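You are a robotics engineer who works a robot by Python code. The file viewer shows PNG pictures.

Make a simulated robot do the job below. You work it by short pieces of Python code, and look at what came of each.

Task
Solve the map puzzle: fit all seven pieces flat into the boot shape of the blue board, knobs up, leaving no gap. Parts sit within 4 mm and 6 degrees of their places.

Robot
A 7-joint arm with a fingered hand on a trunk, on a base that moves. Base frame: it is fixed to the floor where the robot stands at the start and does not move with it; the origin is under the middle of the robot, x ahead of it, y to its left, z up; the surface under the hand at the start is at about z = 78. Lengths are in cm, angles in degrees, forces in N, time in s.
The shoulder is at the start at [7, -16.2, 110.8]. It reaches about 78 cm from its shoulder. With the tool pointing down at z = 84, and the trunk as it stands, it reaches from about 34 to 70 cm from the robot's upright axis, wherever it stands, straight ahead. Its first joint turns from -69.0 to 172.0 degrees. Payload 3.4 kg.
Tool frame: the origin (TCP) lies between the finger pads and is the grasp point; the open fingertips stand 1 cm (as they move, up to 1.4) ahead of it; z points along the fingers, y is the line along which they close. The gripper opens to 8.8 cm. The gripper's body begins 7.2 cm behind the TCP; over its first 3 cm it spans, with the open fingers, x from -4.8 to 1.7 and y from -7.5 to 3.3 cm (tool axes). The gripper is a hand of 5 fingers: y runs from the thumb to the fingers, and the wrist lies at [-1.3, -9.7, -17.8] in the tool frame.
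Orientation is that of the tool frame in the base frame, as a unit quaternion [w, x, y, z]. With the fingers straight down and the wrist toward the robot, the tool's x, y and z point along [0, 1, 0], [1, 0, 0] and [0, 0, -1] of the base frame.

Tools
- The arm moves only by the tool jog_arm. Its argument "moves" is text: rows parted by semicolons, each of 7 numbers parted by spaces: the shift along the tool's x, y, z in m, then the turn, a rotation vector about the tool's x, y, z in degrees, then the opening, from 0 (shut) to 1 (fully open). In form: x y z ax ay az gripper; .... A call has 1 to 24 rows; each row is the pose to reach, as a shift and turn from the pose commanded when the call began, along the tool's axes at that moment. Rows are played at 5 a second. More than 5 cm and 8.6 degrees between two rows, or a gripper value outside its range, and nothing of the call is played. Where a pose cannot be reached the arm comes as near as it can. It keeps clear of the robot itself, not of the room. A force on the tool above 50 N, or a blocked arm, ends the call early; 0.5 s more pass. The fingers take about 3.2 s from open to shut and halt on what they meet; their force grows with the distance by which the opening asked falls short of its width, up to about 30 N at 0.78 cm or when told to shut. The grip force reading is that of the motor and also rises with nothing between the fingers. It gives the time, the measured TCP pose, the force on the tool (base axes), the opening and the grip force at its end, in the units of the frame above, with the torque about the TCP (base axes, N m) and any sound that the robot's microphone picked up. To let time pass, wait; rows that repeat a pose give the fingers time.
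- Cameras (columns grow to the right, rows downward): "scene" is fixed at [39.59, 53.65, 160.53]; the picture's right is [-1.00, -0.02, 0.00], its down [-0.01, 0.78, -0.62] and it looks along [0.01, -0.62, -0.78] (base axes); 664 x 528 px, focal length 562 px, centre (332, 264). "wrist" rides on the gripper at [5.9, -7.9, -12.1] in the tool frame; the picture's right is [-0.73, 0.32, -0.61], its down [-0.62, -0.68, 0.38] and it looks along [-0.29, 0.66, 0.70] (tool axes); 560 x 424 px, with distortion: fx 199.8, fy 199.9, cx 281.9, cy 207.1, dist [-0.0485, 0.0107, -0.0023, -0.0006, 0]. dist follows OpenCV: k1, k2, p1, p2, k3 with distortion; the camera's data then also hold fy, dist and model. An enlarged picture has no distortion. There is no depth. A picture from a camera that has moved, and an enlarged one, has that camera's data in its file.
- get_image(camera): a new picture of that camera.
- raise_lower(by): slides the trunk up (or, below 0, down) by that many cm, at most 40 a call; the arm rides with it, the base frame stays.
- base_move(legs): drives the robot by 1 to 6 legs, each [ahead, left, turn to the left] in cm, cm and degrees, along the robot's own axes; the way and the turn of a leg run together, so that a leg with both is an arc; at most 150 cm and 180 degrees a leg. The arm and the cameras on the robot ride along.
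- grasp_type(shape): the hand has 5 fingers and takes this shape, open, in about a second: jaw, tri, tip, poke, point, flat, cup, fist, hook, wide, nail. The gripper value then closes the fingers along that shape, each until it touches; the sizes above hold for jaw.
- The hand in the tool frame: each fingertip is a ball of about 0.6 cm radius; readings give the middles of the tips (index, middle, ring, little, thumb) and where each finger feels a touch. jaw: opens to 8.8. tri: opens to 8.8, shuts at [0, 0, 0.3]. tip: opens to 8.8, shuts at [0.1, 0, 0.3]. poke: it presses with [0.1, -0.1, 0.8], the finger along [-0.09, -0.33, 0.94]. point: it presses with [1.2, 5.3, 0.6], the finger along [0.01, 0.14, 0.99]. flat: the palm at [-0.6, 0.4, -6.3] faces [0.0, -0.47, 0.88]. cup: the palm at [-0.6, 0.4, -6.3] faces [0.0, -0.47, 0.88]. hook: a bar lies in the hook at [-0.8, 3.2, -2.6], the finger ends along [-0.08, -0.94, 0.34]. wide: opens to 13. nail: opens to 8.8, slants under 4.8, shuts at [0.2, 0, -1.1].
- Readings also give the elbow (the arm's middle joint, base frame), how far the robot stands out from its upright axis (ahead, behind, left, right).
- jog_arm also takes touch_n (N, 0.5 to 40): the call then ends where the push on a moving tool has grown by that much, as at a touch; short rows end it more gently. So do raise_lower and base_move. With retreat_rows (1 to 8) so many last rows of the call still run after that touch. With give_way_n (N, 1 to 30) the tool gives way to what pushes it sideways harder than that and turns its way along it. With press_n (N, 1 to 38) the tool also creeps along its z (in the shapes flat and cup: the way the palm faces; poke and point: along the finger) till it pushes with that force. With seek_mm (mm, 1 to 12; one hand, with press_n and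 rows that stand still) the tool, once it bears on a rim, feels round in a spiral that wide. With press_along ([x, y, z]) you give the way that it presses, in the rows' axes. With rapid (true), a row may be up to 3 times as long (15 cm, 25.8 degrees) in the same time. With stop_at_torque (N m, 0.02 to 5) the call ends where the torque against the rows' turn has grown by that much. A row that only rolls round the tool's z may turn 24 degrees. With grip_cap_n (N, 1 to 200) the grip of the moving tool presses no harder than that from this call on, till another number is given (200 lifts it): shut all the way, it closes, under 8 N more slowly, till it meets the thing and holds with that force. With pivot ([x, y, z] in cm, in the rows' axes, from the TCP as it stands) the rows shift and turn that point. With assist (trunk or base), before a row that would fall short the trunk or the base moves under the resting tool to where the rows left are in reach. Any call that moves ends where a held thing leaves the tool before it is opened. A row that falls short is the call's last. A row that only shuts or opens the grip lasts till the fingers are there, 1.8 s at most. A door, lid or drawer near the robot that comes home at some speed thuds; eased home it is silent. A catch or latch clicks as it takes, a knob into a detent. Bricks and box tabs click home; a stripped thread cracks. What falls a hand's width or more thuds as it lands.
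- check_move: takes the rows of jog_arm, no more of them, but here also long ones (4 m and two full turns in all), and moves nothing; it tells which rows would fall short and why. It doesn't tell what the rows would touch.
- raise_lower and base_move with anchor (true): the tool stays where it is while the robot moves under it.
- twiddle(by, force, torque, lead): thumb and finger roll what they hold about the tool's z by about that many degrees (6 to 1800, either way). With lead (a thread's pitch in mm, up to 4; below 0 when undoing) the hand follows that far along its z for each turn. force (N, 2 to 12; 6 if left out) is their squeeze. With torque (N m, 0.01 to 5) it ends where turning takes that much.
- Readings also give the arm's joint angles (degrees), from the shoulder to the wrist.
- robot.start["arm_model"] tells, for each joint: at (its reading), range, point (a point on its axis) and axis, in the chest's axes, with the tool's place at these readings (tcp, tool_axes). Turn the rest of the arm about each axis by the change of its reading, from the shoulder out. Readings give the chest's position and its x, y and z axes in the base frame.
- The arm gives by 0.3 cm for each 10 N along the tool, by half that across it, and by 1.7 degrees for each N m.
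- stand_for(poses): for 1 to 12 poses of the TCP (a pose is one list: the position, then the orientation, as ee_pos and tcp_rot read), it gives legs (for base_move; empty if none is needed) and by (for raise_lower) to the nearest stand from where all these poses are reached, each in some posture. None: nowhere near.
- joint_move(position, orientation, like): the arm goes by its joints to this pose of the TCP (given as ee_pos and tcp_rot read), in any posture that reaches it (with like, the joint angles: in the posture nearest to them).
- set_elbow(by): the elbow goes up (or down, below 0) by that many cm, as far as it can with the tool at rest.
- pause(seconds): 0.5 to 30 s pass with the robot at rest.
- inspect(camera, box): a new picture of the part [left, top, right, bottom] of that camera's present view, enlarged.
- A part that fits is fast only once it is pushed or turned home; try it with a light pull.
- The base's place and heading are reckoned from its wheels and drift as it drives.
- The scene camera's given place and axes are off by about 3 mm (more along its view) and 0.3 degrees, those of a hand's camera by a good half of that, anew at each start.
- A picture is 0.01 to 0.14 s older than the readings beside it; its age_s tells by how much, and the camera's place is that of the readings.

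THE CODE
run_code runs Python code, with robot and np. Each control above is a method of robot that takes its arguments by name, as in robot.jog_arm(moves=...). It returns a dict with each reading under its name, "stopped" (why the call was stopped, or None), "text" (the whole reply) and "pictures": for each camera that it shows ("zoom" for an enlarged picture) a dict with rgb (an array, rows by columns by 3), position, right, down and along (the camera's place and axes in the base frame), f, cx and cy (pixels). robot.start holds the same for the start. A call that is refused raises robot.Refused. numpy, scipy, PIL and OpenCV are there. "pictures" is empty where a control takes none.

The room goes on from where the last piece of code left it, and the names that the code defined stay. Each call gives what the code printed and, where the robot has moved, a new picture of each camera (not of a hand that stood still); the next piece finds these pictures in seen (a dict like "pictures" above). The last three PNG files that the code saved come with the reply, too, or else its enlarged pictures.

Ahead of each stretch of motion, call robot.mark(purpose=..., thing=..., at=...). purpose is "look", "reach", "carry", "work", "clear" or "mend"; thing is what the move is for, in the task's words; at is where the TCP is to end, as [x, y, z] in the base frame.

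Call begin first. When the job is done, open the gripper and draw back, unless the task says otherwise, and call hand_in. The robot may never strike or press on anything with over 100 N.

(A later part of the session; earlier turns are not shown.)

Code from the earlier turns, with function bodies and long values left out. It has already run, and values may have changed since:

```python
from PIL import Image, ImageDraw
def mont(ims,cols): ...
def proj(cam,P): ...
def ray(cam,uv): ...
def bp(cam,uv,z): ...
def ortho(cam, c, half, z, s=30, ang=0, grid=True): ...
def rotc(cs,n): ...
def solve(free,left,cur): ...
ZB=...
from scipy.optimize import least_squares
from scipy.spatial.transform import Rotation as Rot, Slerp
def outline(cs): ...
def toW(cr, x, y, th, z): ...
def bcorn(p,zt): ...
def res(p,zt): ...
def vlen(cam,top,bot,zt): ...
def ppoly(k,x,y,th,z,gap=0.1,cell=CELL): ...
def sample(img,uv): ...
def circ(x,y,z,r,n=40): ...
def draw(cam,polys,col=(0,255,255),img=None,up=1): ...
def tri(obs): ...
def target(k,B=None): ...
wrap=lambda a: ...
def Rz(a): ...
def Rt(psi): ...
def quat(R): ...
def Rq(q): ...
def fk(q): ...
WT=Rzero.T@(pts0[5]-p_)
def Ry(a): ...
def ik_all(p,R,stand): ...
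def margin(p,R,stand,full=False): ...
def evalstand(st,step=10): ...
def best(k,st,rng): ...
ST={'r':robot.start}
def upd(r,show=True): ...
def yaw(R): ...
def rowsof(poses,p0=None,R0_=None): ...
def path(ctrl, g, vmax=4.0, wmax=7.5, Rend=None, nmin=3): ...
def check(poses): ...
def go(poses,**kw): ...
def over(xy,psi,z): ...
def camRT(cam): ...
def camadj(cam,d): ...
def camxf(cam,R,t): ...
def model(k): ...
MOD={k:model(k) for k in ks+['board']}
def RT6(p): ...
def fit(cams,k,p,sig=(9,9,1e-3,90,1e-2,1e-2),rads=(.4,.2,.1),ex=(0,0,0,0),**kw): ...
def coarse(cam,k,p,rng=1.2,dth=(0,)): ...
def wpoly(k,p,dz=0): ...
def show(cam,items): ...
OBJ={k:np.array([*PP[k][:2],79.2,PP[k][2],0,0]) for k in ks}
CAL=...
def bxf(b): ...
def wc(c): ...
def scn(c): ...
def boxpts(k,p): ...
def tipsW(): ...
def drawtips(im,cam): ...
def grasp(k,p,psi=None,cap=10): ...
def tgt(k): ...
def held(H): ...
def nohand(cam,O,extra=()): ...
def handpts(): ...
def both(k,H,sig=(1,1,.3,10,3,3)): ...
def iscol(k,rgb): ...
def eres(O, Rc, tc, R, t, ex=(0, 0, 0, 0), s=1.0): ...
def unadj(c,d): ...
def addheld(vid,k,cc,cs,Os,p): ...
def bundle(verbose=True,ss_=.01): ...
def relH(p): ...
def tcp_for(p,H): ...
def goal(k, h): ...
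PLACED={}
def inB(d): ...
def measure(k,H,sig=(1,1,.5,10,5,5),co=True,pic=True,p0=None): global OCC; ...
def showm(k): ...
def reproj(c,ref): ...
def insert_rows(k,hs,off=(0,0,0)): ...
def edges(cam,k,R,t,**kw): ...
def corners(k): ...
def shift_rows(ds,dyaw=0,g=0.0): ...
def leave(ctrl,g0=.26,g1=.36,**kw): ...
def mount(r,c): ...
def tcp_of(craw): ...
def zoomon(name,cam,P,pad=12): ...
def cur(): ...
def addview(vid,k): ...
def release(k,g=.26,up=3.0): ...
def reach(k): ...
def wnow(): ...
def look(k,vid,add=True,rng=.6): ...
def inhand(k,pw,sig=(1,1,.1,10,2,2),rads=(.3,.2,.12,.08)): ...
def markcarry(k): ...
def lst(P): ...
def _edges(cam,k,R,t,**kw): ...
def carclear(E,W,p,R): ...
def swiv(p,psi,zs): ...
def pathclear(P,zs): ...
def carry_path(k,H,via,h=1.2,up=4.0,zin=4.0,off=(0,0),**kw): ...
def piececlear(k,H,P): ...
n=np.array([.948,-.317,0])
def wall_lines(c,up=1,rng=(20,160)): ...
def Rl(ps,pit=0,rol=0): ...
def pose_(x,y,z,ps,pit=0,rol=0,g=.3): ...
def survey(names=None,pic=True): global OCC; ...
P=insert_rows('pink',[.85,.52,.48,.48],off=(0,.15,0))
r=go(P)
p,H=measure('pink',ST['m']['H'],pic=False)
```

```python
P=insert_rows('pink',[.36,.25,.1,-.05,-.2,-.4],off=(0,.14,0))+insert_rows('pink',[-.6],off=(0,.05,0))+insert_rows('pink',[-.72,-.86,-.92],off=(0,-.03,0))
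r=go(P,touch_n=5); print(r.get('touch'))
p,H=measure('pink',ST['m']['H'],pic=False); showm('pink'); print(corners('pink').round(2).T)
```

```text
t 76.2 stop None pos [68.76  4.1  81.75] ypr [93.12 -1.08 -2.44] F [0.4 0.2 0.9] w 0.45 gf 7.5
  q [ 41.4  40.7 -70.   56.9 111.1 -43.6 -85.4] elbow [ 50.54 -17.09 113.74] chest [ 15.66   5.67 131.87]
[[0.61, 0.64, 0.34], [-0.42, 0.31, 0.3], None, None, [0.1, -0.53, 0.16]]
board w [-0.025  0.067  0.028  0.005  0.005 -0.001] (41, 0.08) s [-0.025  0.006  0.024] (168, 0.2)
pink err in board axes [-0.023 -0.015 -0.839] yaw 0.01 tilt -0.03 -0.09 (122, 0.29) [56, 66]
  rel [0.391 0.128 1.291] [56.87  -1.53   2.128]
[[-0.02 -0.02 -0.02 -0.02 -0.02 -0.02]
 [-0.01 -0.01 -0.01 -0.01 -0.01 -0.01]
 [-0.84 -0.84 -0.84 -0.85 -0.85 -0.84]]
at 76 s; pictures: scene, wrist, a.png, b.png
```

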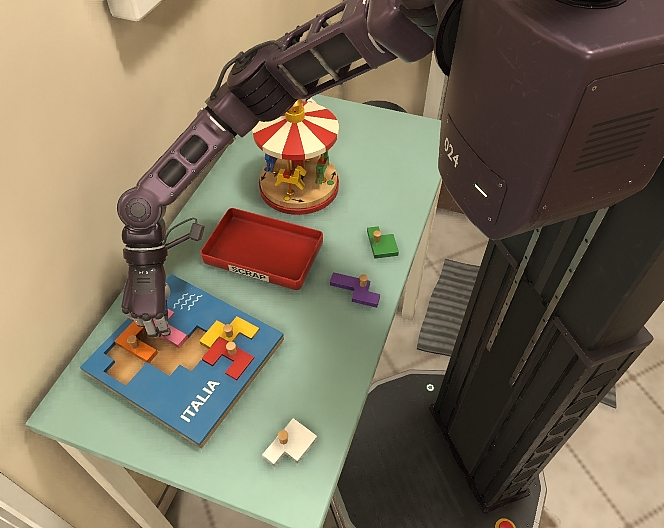

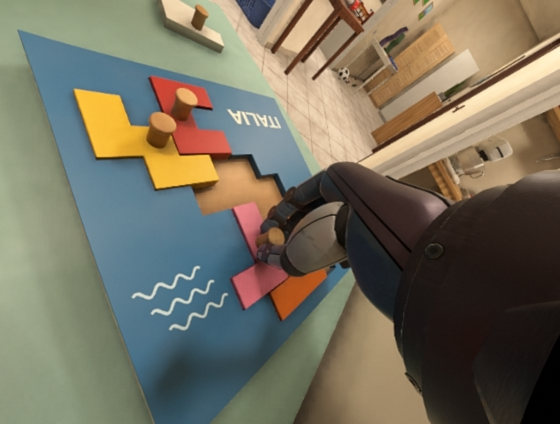

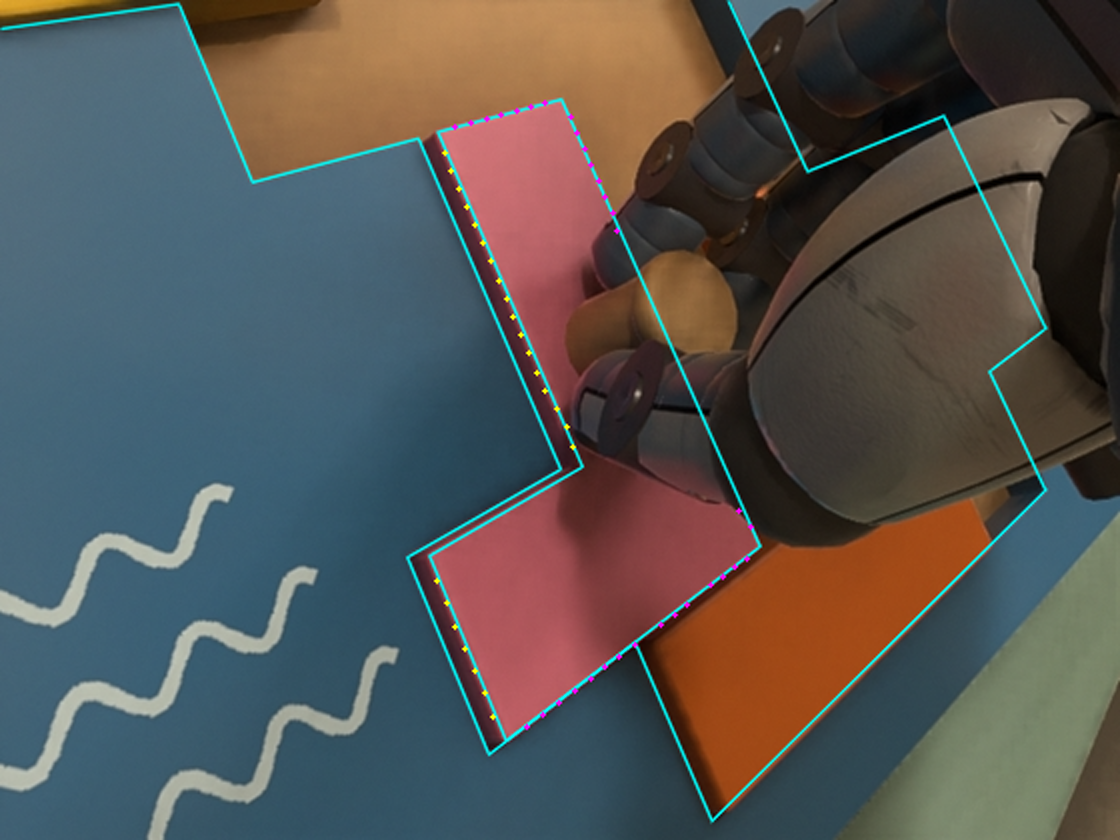

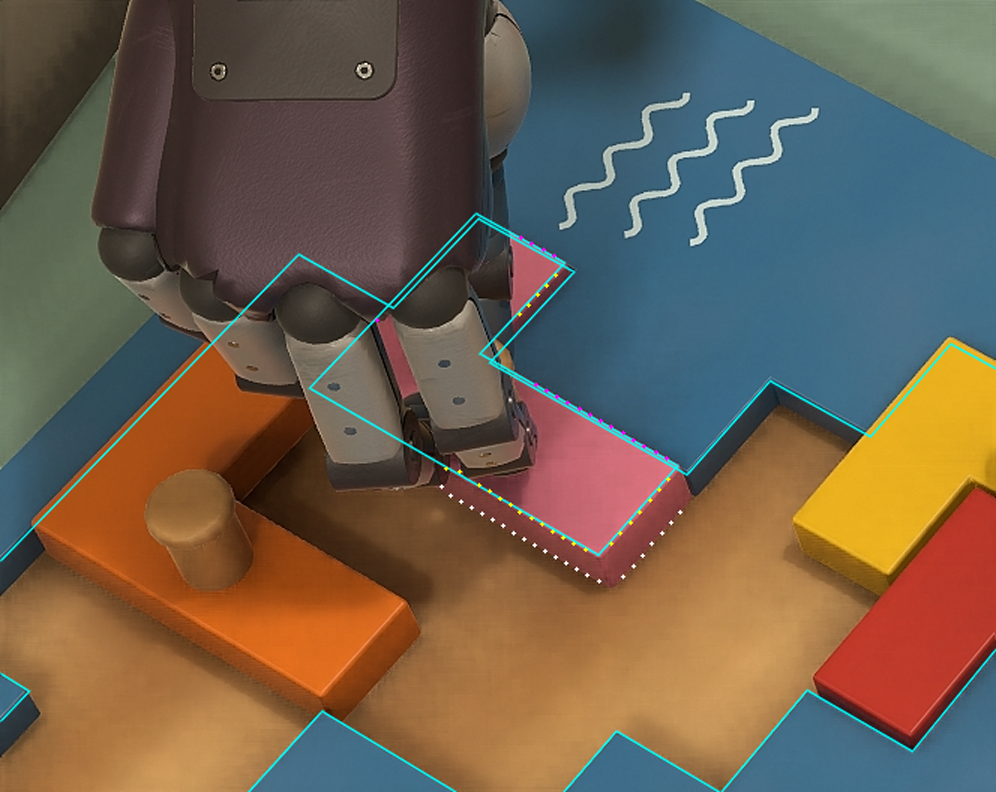

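```python
PLACED['pink']=goal('pink',-.86)
B=OBJ['board']; Rb,tb=RT6(B); V0,E0=model('board'); OCC=[]
dims=np.array([2.56,-19.42,-21.82,2.55])
def outer(dm):
    O_=np.array([[dm[0],dm[3],0],[dm[0],dm[1],0],[dm[2],dm[1],0],[dm[2],dm[3],0]]); N=[[1,0,0],[0,-1,0],[-1,0,0],[0,1,0]]
    return [(O_[i],O_[(i+1)%4],np.array(N[i],float)) for i in range(4)]
cams=[scn(c) for c in ZB]
pb,_,q=fit(cams,'board',B,sig=(9,9,.001,9,.001,.001),rads=(.2,.1),ex=CAL['exb'])
for i in range(4):
    MOD['board']=(V0,[outer(dims)[i]])
    Os=[edges(c,'board',*RT6(pb),rad_cm=.15) for c in cams]
    s=least_squares(lambda x:np.concatenate([eres(O,*camRT(c),*RT6(pb),CAL['exb']+[x[0],0,0,0]) for O,c in zip(Os,cams)]),[0.],loss='soft_l1',f_scale=.3)
    dims[i]+=s.x[0]*[1,-1,-1,1][i]; print(i,s.x,len(s.fun),np.std(s.fun).round(2))
MOD['board']=(V0,E0+outer(dims)); print(dims)
r=release('pink')
kw_=OBJ['white']; reach('white')
P=path([(65,7,88,90),over(kw_+[2,-1.5,0,0,0,0],74,87.5),over(kw_,72,84)],.32)
c_=check(P); assert 'every row' in c_['text']; lst(P)
r=go(P)
OCC=[]
p,cc,O=look('white','w10')
Image.fromarray(drawtips(show(cc,[('white',p,O)]),cc)).resize((1120,840)).save('a.png')
survey()
```

```text
0 [0.066] 98 0.07
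1 [0.014] 97 0.08
2 [-0.004] 84 0.03
numpy/_core/_methods.py:222: RuntimeWarning: Degrees of freedom <= 0 for slice
  ret = _var(a, axis=axis, dtype=dtype, out=out, ddof=ddof,
numpy/_core/_methods.py:180: RuntimeWarning: invalid value encountered in divide
  arrmean = um.true_divide(arrmean, div, out=arrmean,
numpy/_core/_methods.py:214: RuntimeWarning: invalid value encountered in scalar divide
  ret = ret.dtype.type(ret / rcount)
3 [0.] 0 nan
[  2.626 -19.434 -21.816   2.55 ]
t 78.2 stop None pos [68.72  4.08 84.87] ypr [93.12 -1.08 -2.55] F [ 0.1  0.  -0.3] w 2.18 gf 0.1
  q [ 43.4  45.3 -71.1  65.8 107.9 -43.4 -77.8] elbow [ 50.9  -19.06 115.61] chest [ 15.68   5.69 131.86]
10 rows: every row is in reach
fingertips at the last pose, as now bent (base frame): [[47.7, 23.7, 83.5], [49.0, 23.3, 83.4], [49.7, 20.7, 88.5], [50.6, 20.3, 89.1], [47.3, 20.2, 83.5]]
[[67.9, 4.7, 85.5, 92], [66.2, 6.1, 86.4, 91], [63.5, 8.4, 87.3, 88], [60.8, 10.8, 87.7, 86], [58.0, 13.1, 87.8, 83], [55.3, 15.5, 87.6, 80], [52.6, 17.9, 87.2, 77], [50.0, 20.2, 86.1, 74], [48.4, 21.5, 84.9, 73], [47.7, 22.0, 84.0, 72]]
t 81.3 stop None pos [47.81 21.82 83.84] ypr [72.05  0.47  0.04] F [ 0.2 -0.6  0. ] w 2.65 gf 0.1
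  q [ 26.7  28.7 -74.5 103.3  18.7 -50.   25.2] elbow [ 45.24 -13.3  106.83] chest [ 15.55   5.73 131.84]
w10 white [ 47.768  22.086  79.112 -36.462  -0.005  -0.028] [ 0.115 -0.061  0.131  0.081 -0.005 -0.028] (83, 0.14)
board [-0.025  0.006  0.019] (230, 0.23)
yellow [ 0.024 -0.058] yaw -0.03 (80, 0.19)
red [-0.047 -0.031] yaw -0.68 (89, 0.35)
orange [-0.015 -0.046] yaw 0.06 (95, 0.26)
pink [-0.045  0.   ] yaw 0.63 (130, 0.14)
at 81 s; pictures: scene, wrist, a.png, b.png
```

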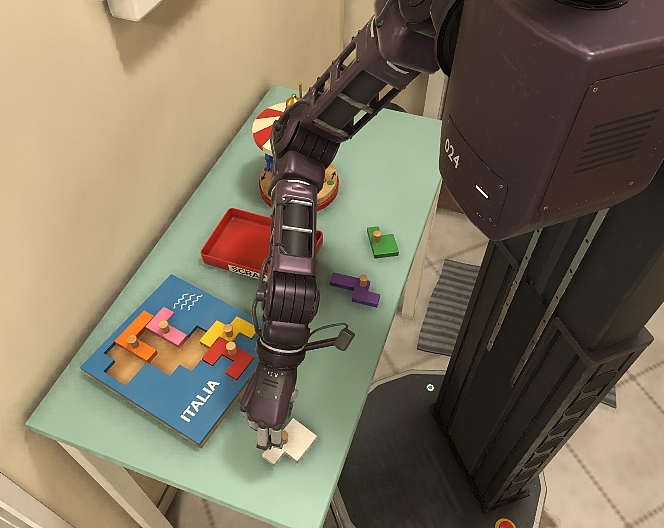

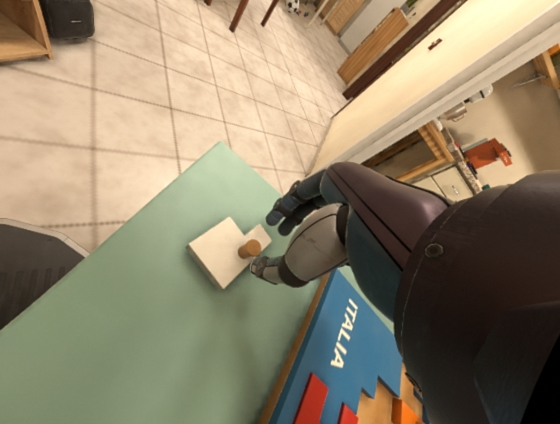

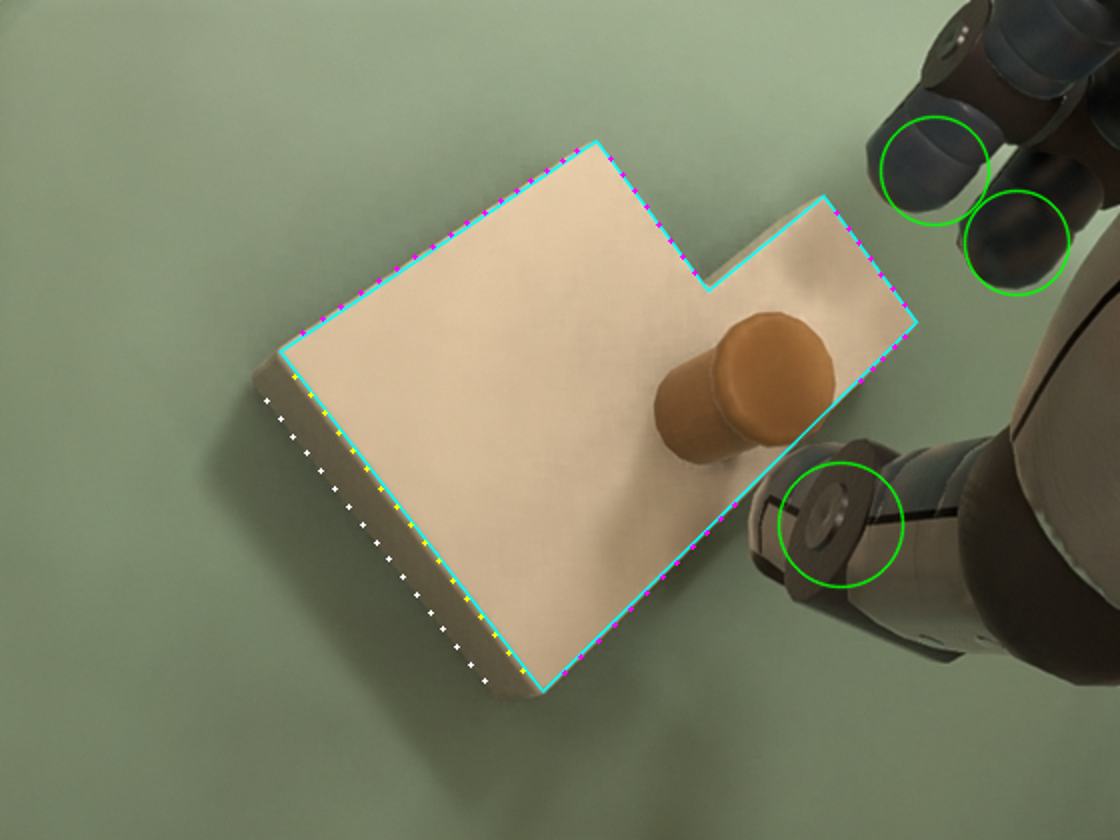

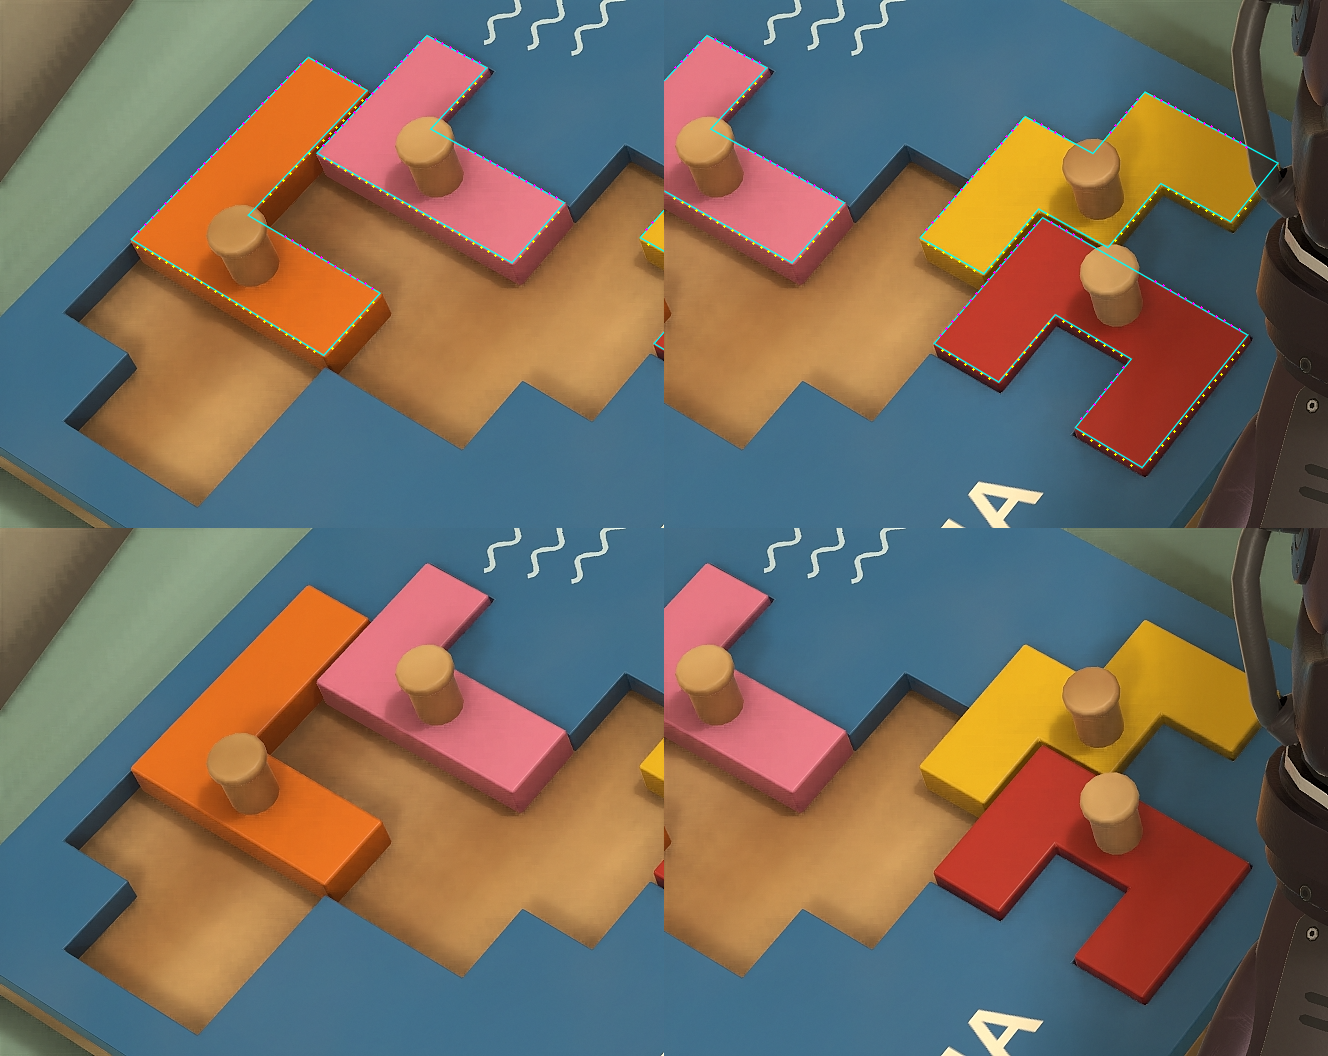

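```python
dims[3]=2.62; MOD['board']=(V0,E0+outer(dims)[:3])
r=grasp('white',p)
p3,H=inhand('white',p)
def settle(H,r):
    f=np.array(r['fingertips']); a=3.8 if f[0,1]>f[1,1] else -2.0
    return (Rot.from_euler('z',-a,degrees=True).as_matrix()@H[0],H[1])
H2=settle(H,r)
P=carry_path('white',H2,[(52,21,87.5,.25),(70,13,87.5,.9)],h=1.3,up=4.5,zin=3,off=(0,.12),vmax=3.5,wmax=7.5); P+=[P[-1]]
check(P); lst(P); piececlear('white',H2,P)
```

```text
t 84.0 stop None pos [47.84 22.1  80.58] ypr [71.94  0.04  0.23] F [-0.3 -0.5 -0.5] w 0.51 gf 9.7
  q [ 24.7  26.7 -74.9  95.7  17.  -43.4  24.1] elbow [ 44.22 -12.31 105.9 ] chest [ 15.55   5.73 131.84]
[ 0.69  0.97  0.32 -0.71  0.76  0.3  -0.03 -0.89  0.14]
{'mean force': [0.14, 0.16, 0.39], 'touch': [[0.49, 0.68, 0.32], [-0.44, 0.49, 0.58], None, None, [0.11, -0.5, 0.13]], "joints allow a turn about the tool's z of": [80.0, -40.0]}
inhand white [ 47.671  22.227  79.059 -37.134  -0.148  -1.204] (65, 0.07) rel [0.287 0.157 1.331] [-109.198   -0.293   -1.245]
17 rows: every row is in reach
fingertips at the last pose, as now bent (base frame): [[75.0, 9.6, 83.8], [74.5, 8.3, 83.8], [72.6, 7.3, 89.0], [72.3, 6.4, 89.6], [73.0, 9.4, 83.8]]
[[47.9, 22.0, 81.5, 72], [48.3, 21.9, 83.6, 70], [49.5, 21.6, 85.9, 63], [51.0, 21.2, 86.6, 56], [52.8, 20.5, 87.0, 49], [54.8, 19.7, 87.3, 42], [56.9, 18.8, 87.4, 35], [59.1, 17.8, 87.5, 28], [61.3, 16.9, 87.5, 21], [63.6, 15.8, 87.5, 14], [65.9, 14.7, 87.5, 7], [68.2, 13.5, 87.4, 0], [70.7, 12.1, 87.3, -7], [73.1, 10.0, 86.7, -13], [74.0, 9.2, 85.0, -14], [74.0, 9.1, 83.9, -15], [74.0, 9.1, 83.9, -15]]
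carousel, low z, wall [(43.4, 78.9, 35.8), (43.3, 81.0, 35.4), (43.2, 83.3, 33.7), (43.0, 84.1, 31.9), (42.7, 84.5, 29.6), (42.3, 84.7, 27.2), (41.9, 84.8, 24.7), (41.6, 84.9, 22.2), (41.4, 84.9, 19.6), (41.2, 84.9, 17.1), (41.2, 84.9, 14.5), (41.2, 84.9, 12.0), (41.1, 84.8, 9.1), (40.6, 84.2, 6.1), (40.3, 82.5, 5.0), (40.3, 81.4, 4.9), (40.3, 81.4, 4.9)]
at 84 s; pictures: scene, wrist, a.png
```

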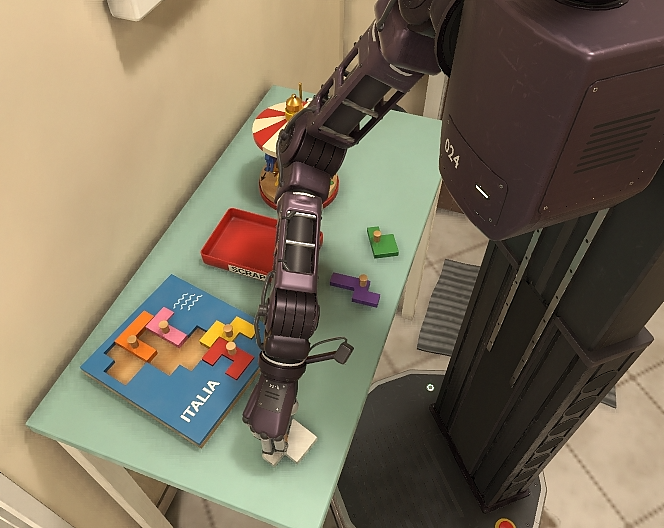

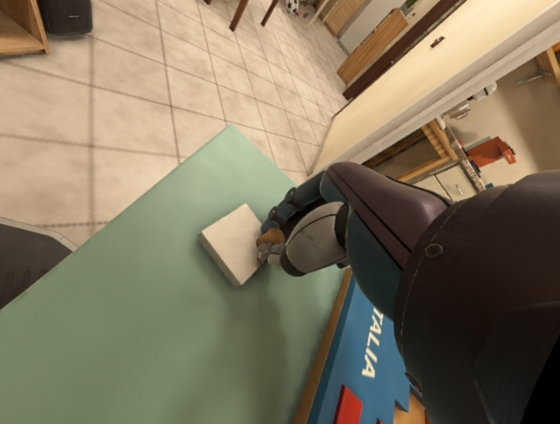

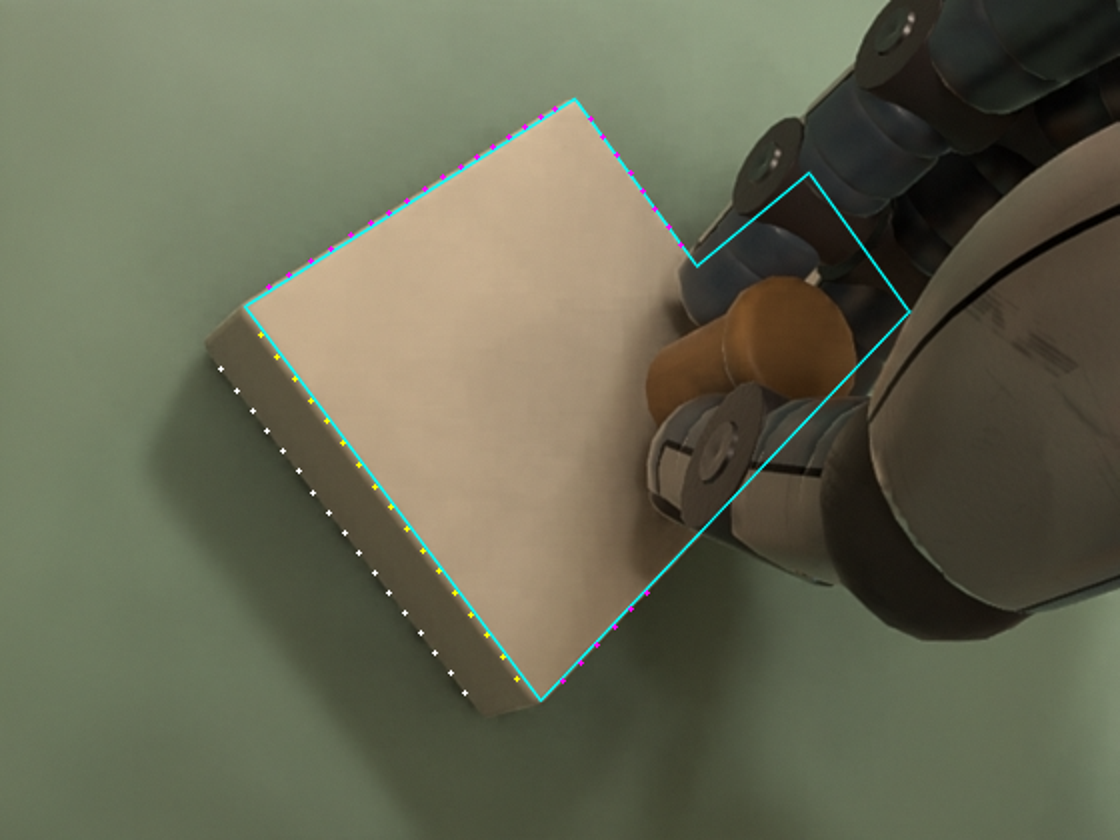

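```python
markcarry('white')
P=carry_path('white',H2,[(52,21,87.5,.25),(70,13,87.5,.9)],h=1.3,up=4.5,zin=3,off=(0,.2),vmax=3.5,wmax=7.5); P+=[P[-1]]
r=go(P); print(np.array(r['fingertips'])[[0,1,4]].ravel(),r.get('touch'))
p,H=measure('white',H2,pic=False); showm('white'); print(corners('white').round(2).T)
```

```text
t 88.5 stop None pos [74.06  9.13 83.99] ypr [-14.63  -1.19  -0.34] F [-0.3 -0.6 -0.1] w 0.51 gf 10.0
  q [ 29.6  19.  -42.   70.1  -4.  -70.   74. ] elbow [ 46.24  -8.22 106.91] chest [ 15.65   5.81 131.89]
[ 0.78  0.9   0.29 -0.68  0.67  0.41  0.11 -0.96  0.21] [[0.53, 0.68, 0.27], [-0.35, 0.5, 0.46], None, None, [0.23, -0.46, 0.19]]
board w [ 0.081 -0.119  0.053 -0.119  0.037 -0.087] (149, 0.08) s [-0.029 -0.007 -0.02 ] (254, 0.24)
white err in board axes [-0.2    0.214  1.392] yaw -2.17 tilt -0.13 -0.11 (128, 0.21) [67, 61]
  rel [0.35  0.156 1.29 ] [-107.528   -0.259   -1.355]
[[-0.25 -0.24 -0.07 -0.07 -0.16 -0.16]
 [ 0.08  0.35  0.34  0.17  0.17  0.08]
 [ 1.39  1.4   1.39  1.38  1.39  1.38]]
at 89 s; pictures: scene, wrist, a.png, b.png
```

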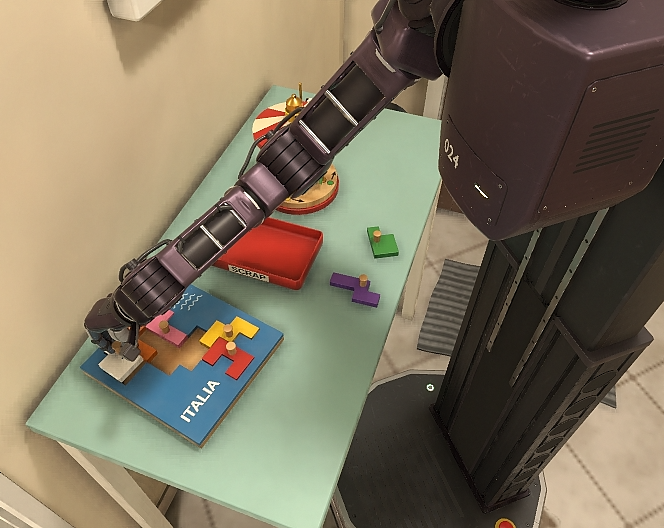

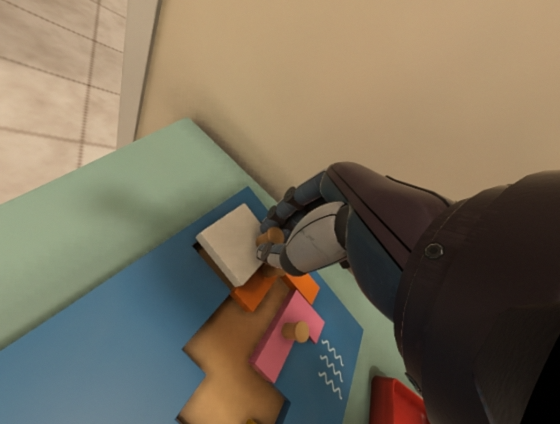

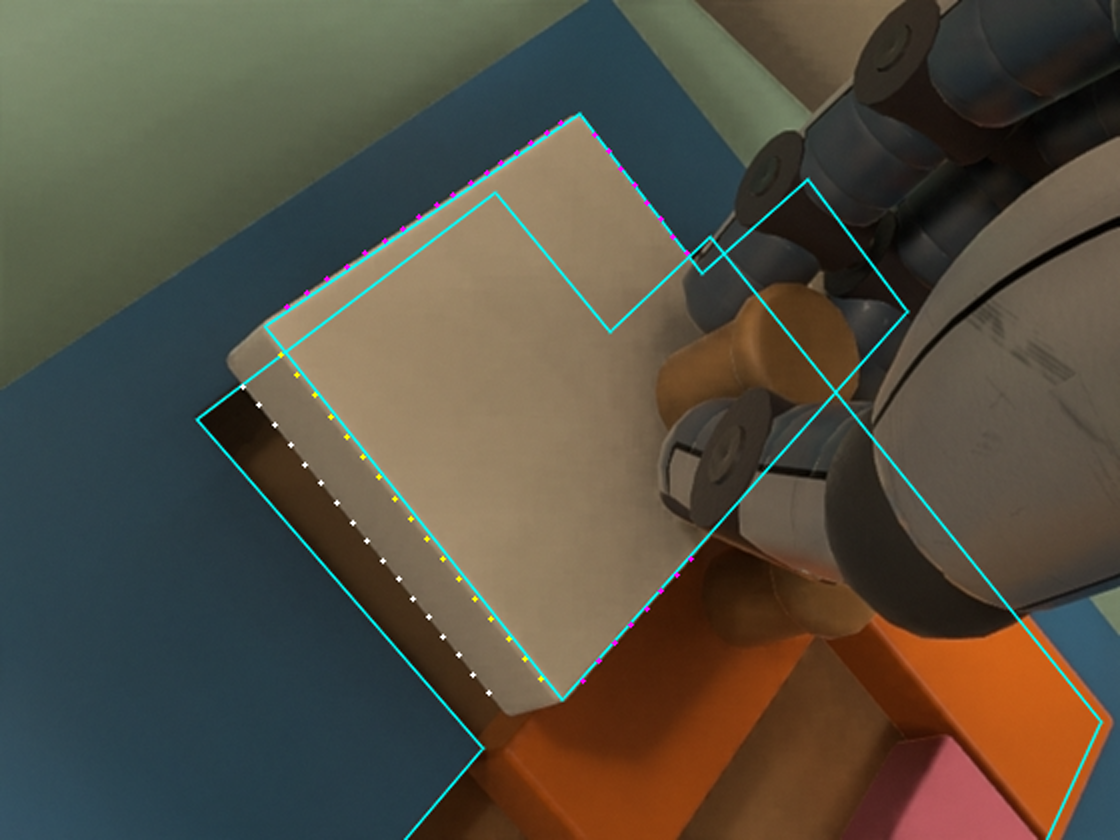

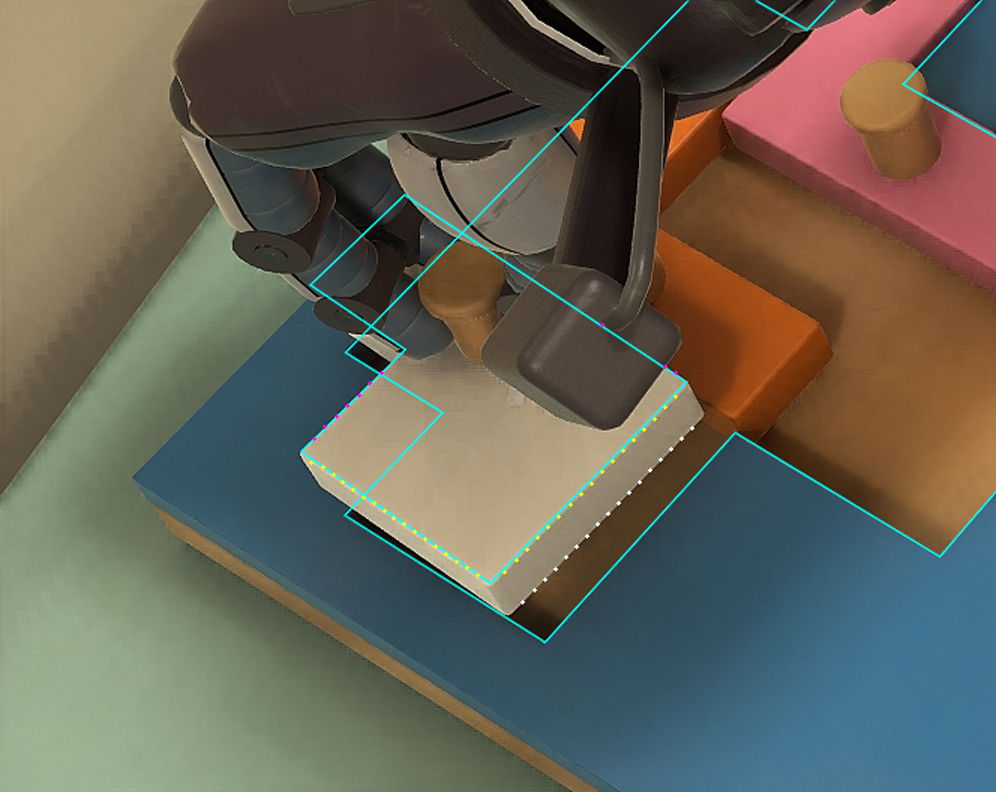

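```python
r=go(insert_rows('white',[.9,.55,.5,.5],off=(0,-.04,0))); print(np.array(r['fingertips'])[[0,1,4]].ravel())
p,H=measure('white',ST['m']['H'],pic=False); showm('white'); print(corners('white').round(2).T)
```

```text
t 89.5 stop None pos [74.    8.81 83.07] ypr [-12.5   -1.54   0.09] F [-0.3  0.8 -0.4] w 0.51 gf 9.9
  q [ 28.9  19.6 -42.4  69.2  -3.8 -66.6  73.2] elbow [ 46.37  -8.76 106.85] chest [ 15.65   5.8  131.89]
[ 0.78  0.9   0.29 -0.68  0.67  0.41  0.11 -0.96  0.21]
board w [ 0.097  0.037  0.004  0.023 -0.002 -0.069] (147, 0.09) s [-0.027  0.002  0.014] (254, 0.15)
white err in board axes [-0.03  -0.047  0.575] yaw -0.03 tilt 0.33 -0.01 (124, 0.21) [67, 57]
  rel [0.351 0.159 1.294] [-107.503   -0.174   -1.475]
[[-0.03 -0.03 -0.03 -0.03 -0.03 -0.03]
 [-0.04 -0.04 -0.04 -0.04 -0.04 -0.04]
 [ 0.57  0.57  0.6   0.6   0.58  0.58]]
at 90 s; pictures: scene, wrist, a.png, b.png
```

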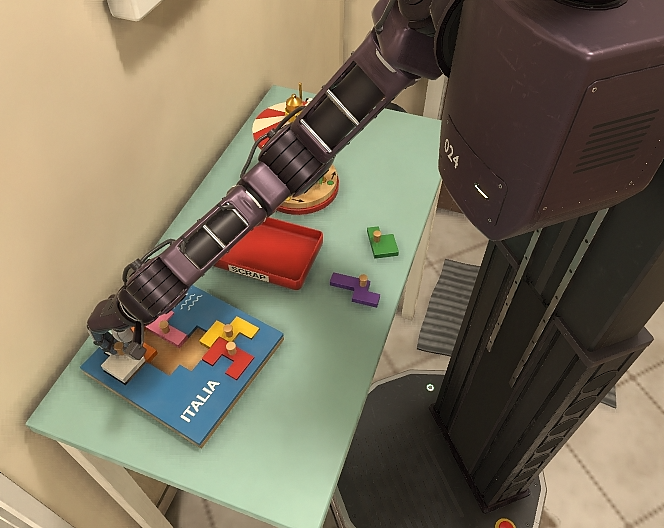

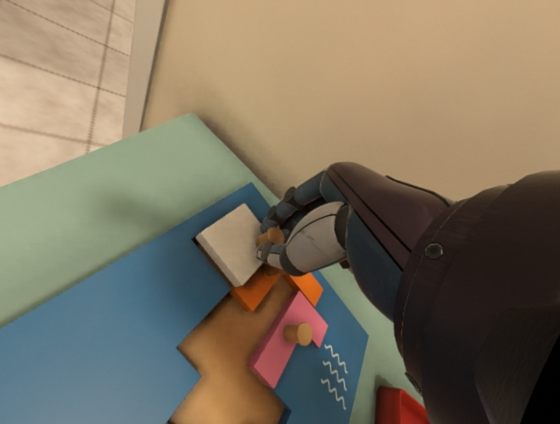

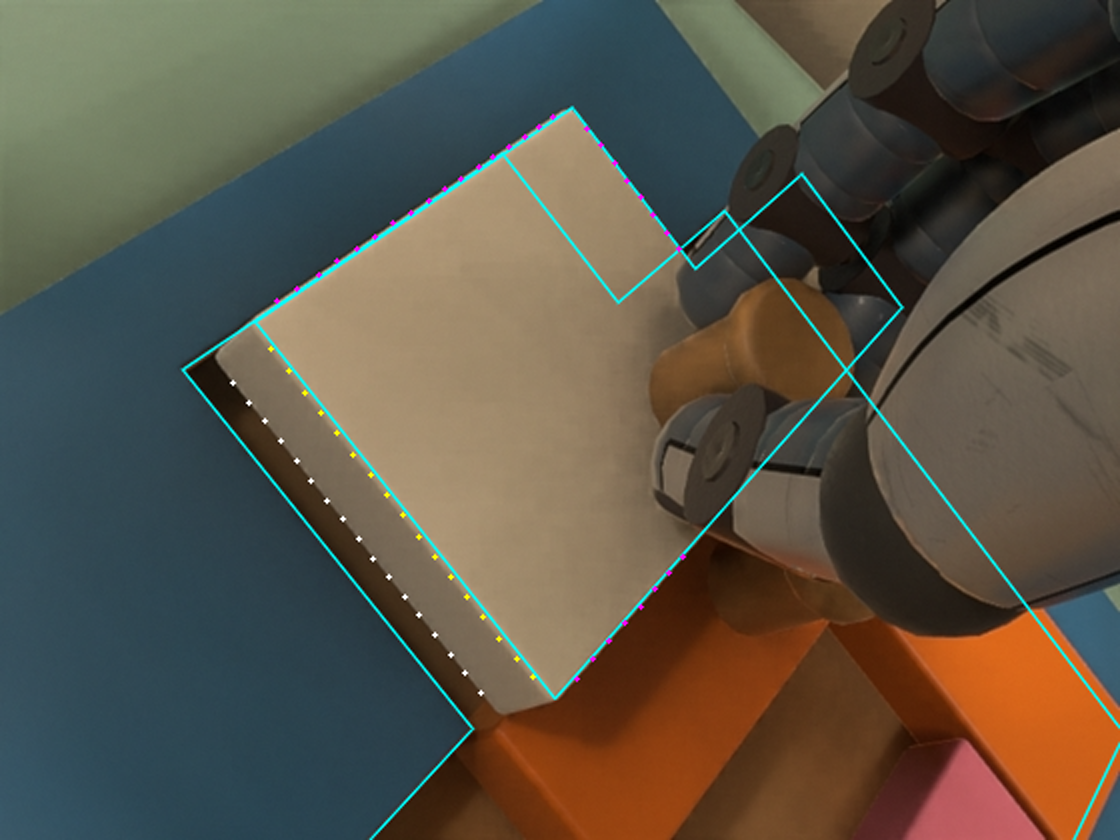

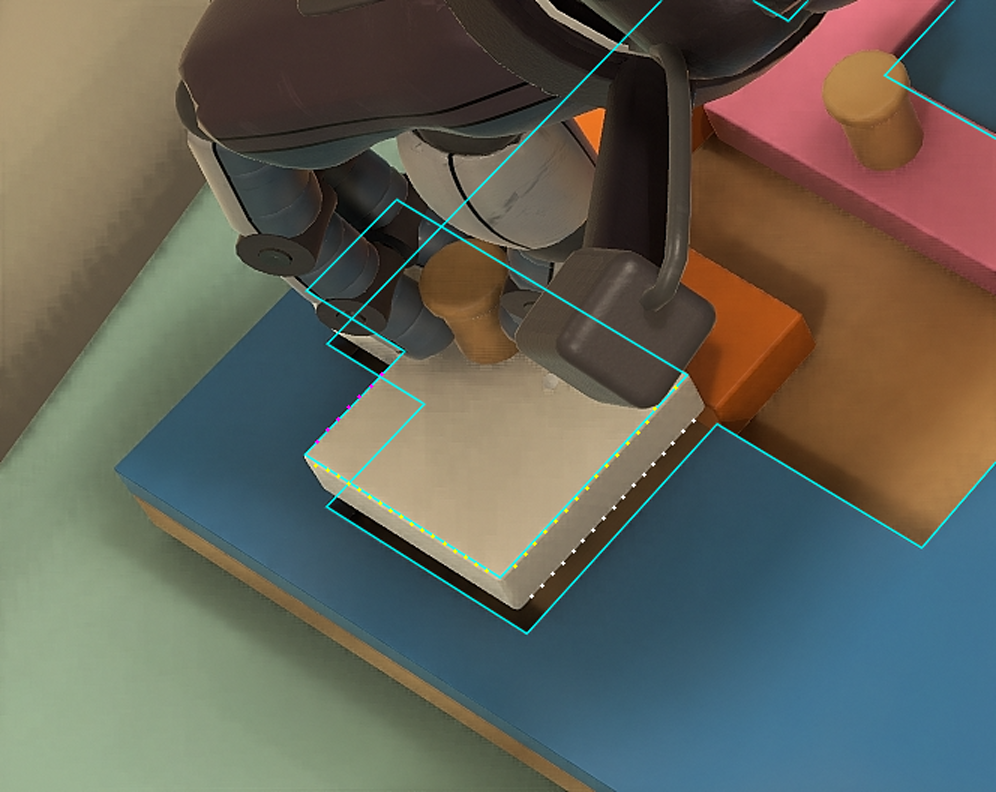

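```python
r=go(shift_rows([(.02,0,h-.575) for h in(.42,.27,.1,-.07,-.25,-.5,-.75,-.96)]),touch_n=5); print(r.get('touch'))
p,H=measure('white',ST['m']['H'],pic=False); showm('white'); print(corners('white').round(2).T)
```

```text
t 91.4 stop None pos [74.04  8.94 81.8 ] ypr [-12.59  -1.54   0.09] F [-0.1  2.3  3. ] w 0.5 gf 9.7
  q [ 28.9  18.4 -42.6  65.3  -4.9 -63.6  74.1] elbow [ 46.17  -7.93 106.65] chest [ 15.6    5.84 131.9 ]
[[0.48, 0.76, 0.34], [-0.37, 0.52, 0.43], None, None, [0.07, -0.52, 0.17]]
board w [ 0.095 -0.051  0.033 -0.065  0.002 -0.053] (109, 0.08) s [-0.03  -0.009 -0.03 ] (202, 0.12)
white err in board axes [-0.012 -0.09  -0.762] yaw -0.05 tilt -1.00 1.22 (83, 0.38) [44, 39]
  rel [0.274 0.151 1.267] [-107.47    -1.569   -0.249]
[[ 0.01  0.01  0.02  0.02  0.01  0.01]
 [-0.11 -0.11 -0.11 -0.11 -0.11 -0.11]
 [-0.67 -0.82 -0.9  -0.8  -0.76 -0.71]]
at 91 s; pictures: scene, wrist, a.png, b.png
```

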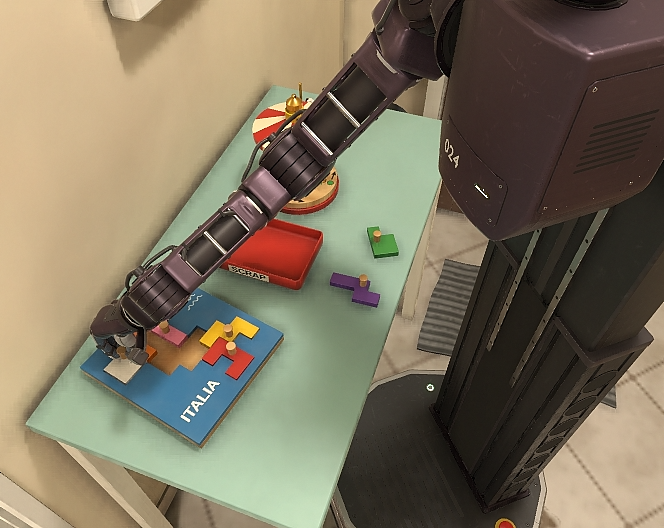

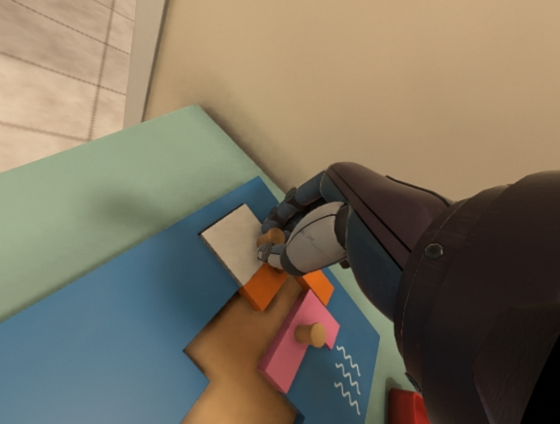

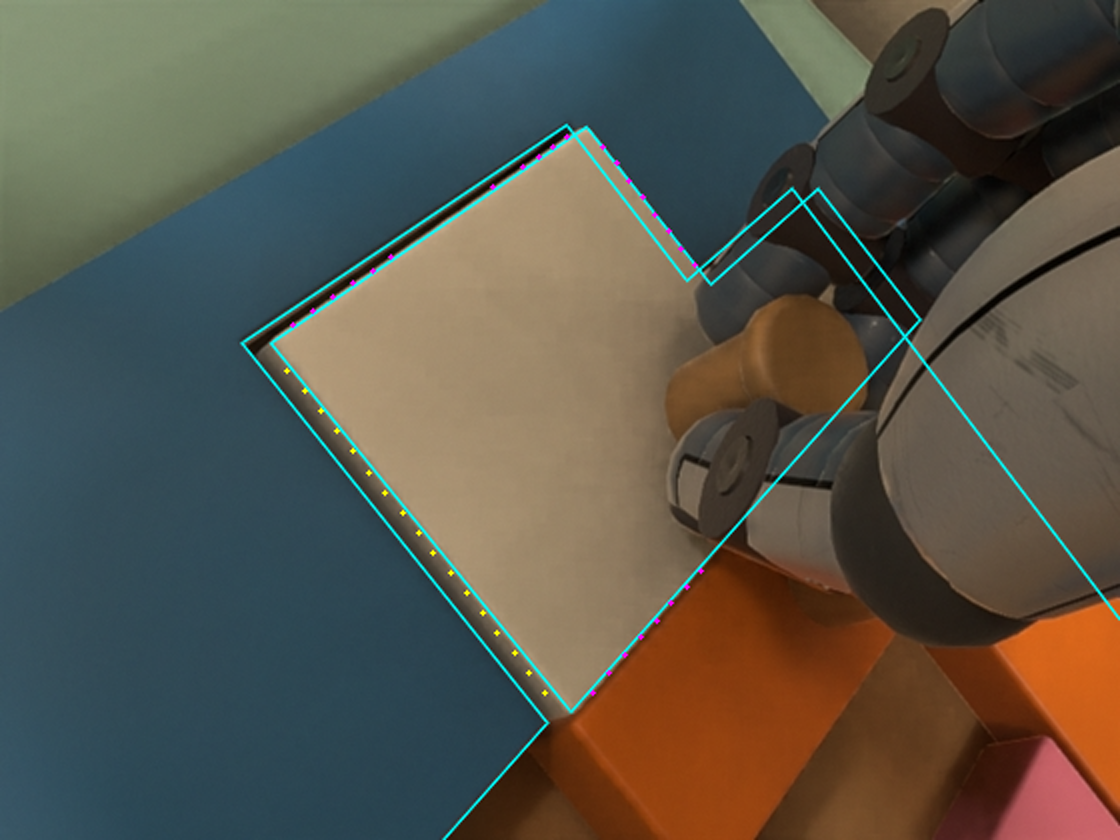

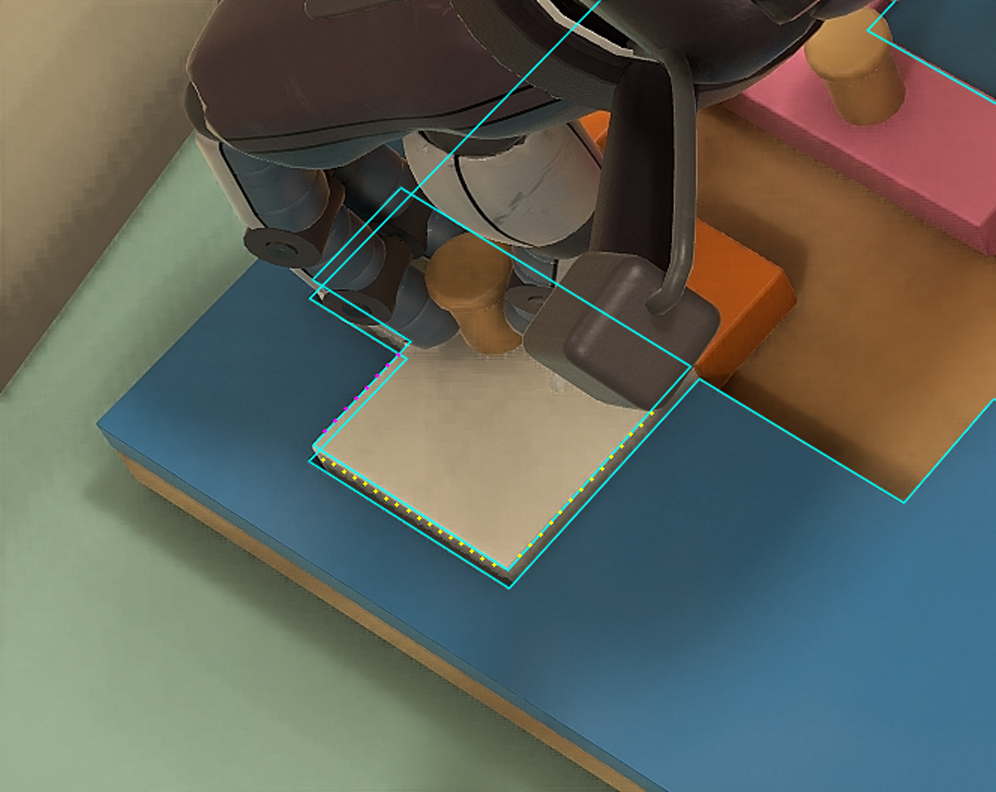

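```python
r=go(shift_rows([(0,.06,-.03),(0,.1,-.06)]),touch_n=5)
p,H=measure('white',ST['m']['H'],pic=False)
PLACED['white']=goal('white',-.86)
r=release('white',g=.25)
ku=OBJ['purple']
for ps in(45,55,65):
    P=path([(71,8,88,-8),over(ku+[2.5,1,0,0,0,0],ps-3,87.5),over(ku,ps,84)],.32)
    tx=robot.check_move(moves=rowsof(P+[pose_(*over(ku,ps,80.4))]))['text']; print(ps,tx[:100])
    if 'every row' in tx: break
assert 'every row' in tx
lst(P); reach('purple')
r=go(P)
OCC=[]
p,cc,O=look('purple','w11')
Image.fromarray(drawtips(show(cc,[('purple',p,O)]),cc)).resize((1120,840)).save('a.png')
survey()
```

```text
t 92.2 stop None pos [74.08  8.95 81.77] ypr [-12.75  -1.54   0.09] F [-2.1 -0.2  5.2] w 0.51 gf 10.1
  q [ 29.1  18.2 -42.6  64.7  -5.  -63.3  74. ] elbow [ 46.02  -7.62 106.85] chest [ 15.55   5.72 131.83]
board w [ 0.107 -0.046  0.039 -0.081  0.009 -0.065] (109, 0.08) s [-0.029 -0.004 -0.009] (204, 0.13)
white err in board axes [-0.012 -0.083 -0.753] yaw -0.10 tilt -1.25 1.19 (84, 0.46) [44, 40]
  rel [0.272 0.131 1.215] [-107.488   -1.815   -0.302]
t 94.7 stop None pos [74.15  9.11 84.64] ypr [-12.43  -1.54   0.09] F [ 0.1 -0.2 -1. ] w 2.23 gf 0.1
  q [ 28.9  20.2 -41.4  72.4  -3.3 -69.4  71.9] elbow [ 46.52  -8.68 107.08] chest [ 15.65   5.65 131.84]
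45 every row is in reach
fingertips at the last pose, as now bent (base frame): [[35.9, -5.7, 80.0], [3
[[73.2, 8.7, 85.4, -11], [70.9, 7.8, 86.4, -8], [67.3, 6.4, 87.1, -2], [63.7, 4.8, 87.5, 3], [60.1, 3.3, 87.7, 8], [56.5, 1.7, 87.8, 14], [52.8, 0.2, 87.7, 19], [49.2, -1.4, 87.6, 25], [45.6, -2.9, 87.3, 30], [42.0, -4.5, 86.8, 36], [38.5, -6.0, 85.9, 41], [36.3, -6.9, 84.9, 44], [35.4, -7.3, 84.0, 45]]
t 98.5 stop None pos [35.38 -7.29 83.94] ypr [44.82 -0.32  0.13] F [-0.2  0.4 -0.4] w 2.75 gf 0.1
  q [-36.1  66.3 -50.6 126.1 -46.3 -39.9  84.4] elbow [ 31.53 -34.38 119.2 ] chest [ 15.42   5.65 131.9 ]
w11 purple [ 35.484  -7.113  78.989 -15.482   0.018  -0.01 ] [ 0.119 -0.026  0.008 -0.041  0.018 -0.01 ] (53, 0.18)
board [-0.03   0.002  0.008] (230, 0.22)
yellow [ 0.03  -0.056] yaw 0.00 (80, 0.14)
red [-0.036 -0.028] yaw -0.64 (87, 0.19)
orange [-0.003 -0.037] yaw -0.06 (85, 0.27)
pink [-0.04   0.006] yaw 0.64 (130, 0.14)
white [ 0.054 -0.048] yaw 0.01 (74, 0.25)
at 99 s; pictures: scene, wrist, a.png, b.png
```

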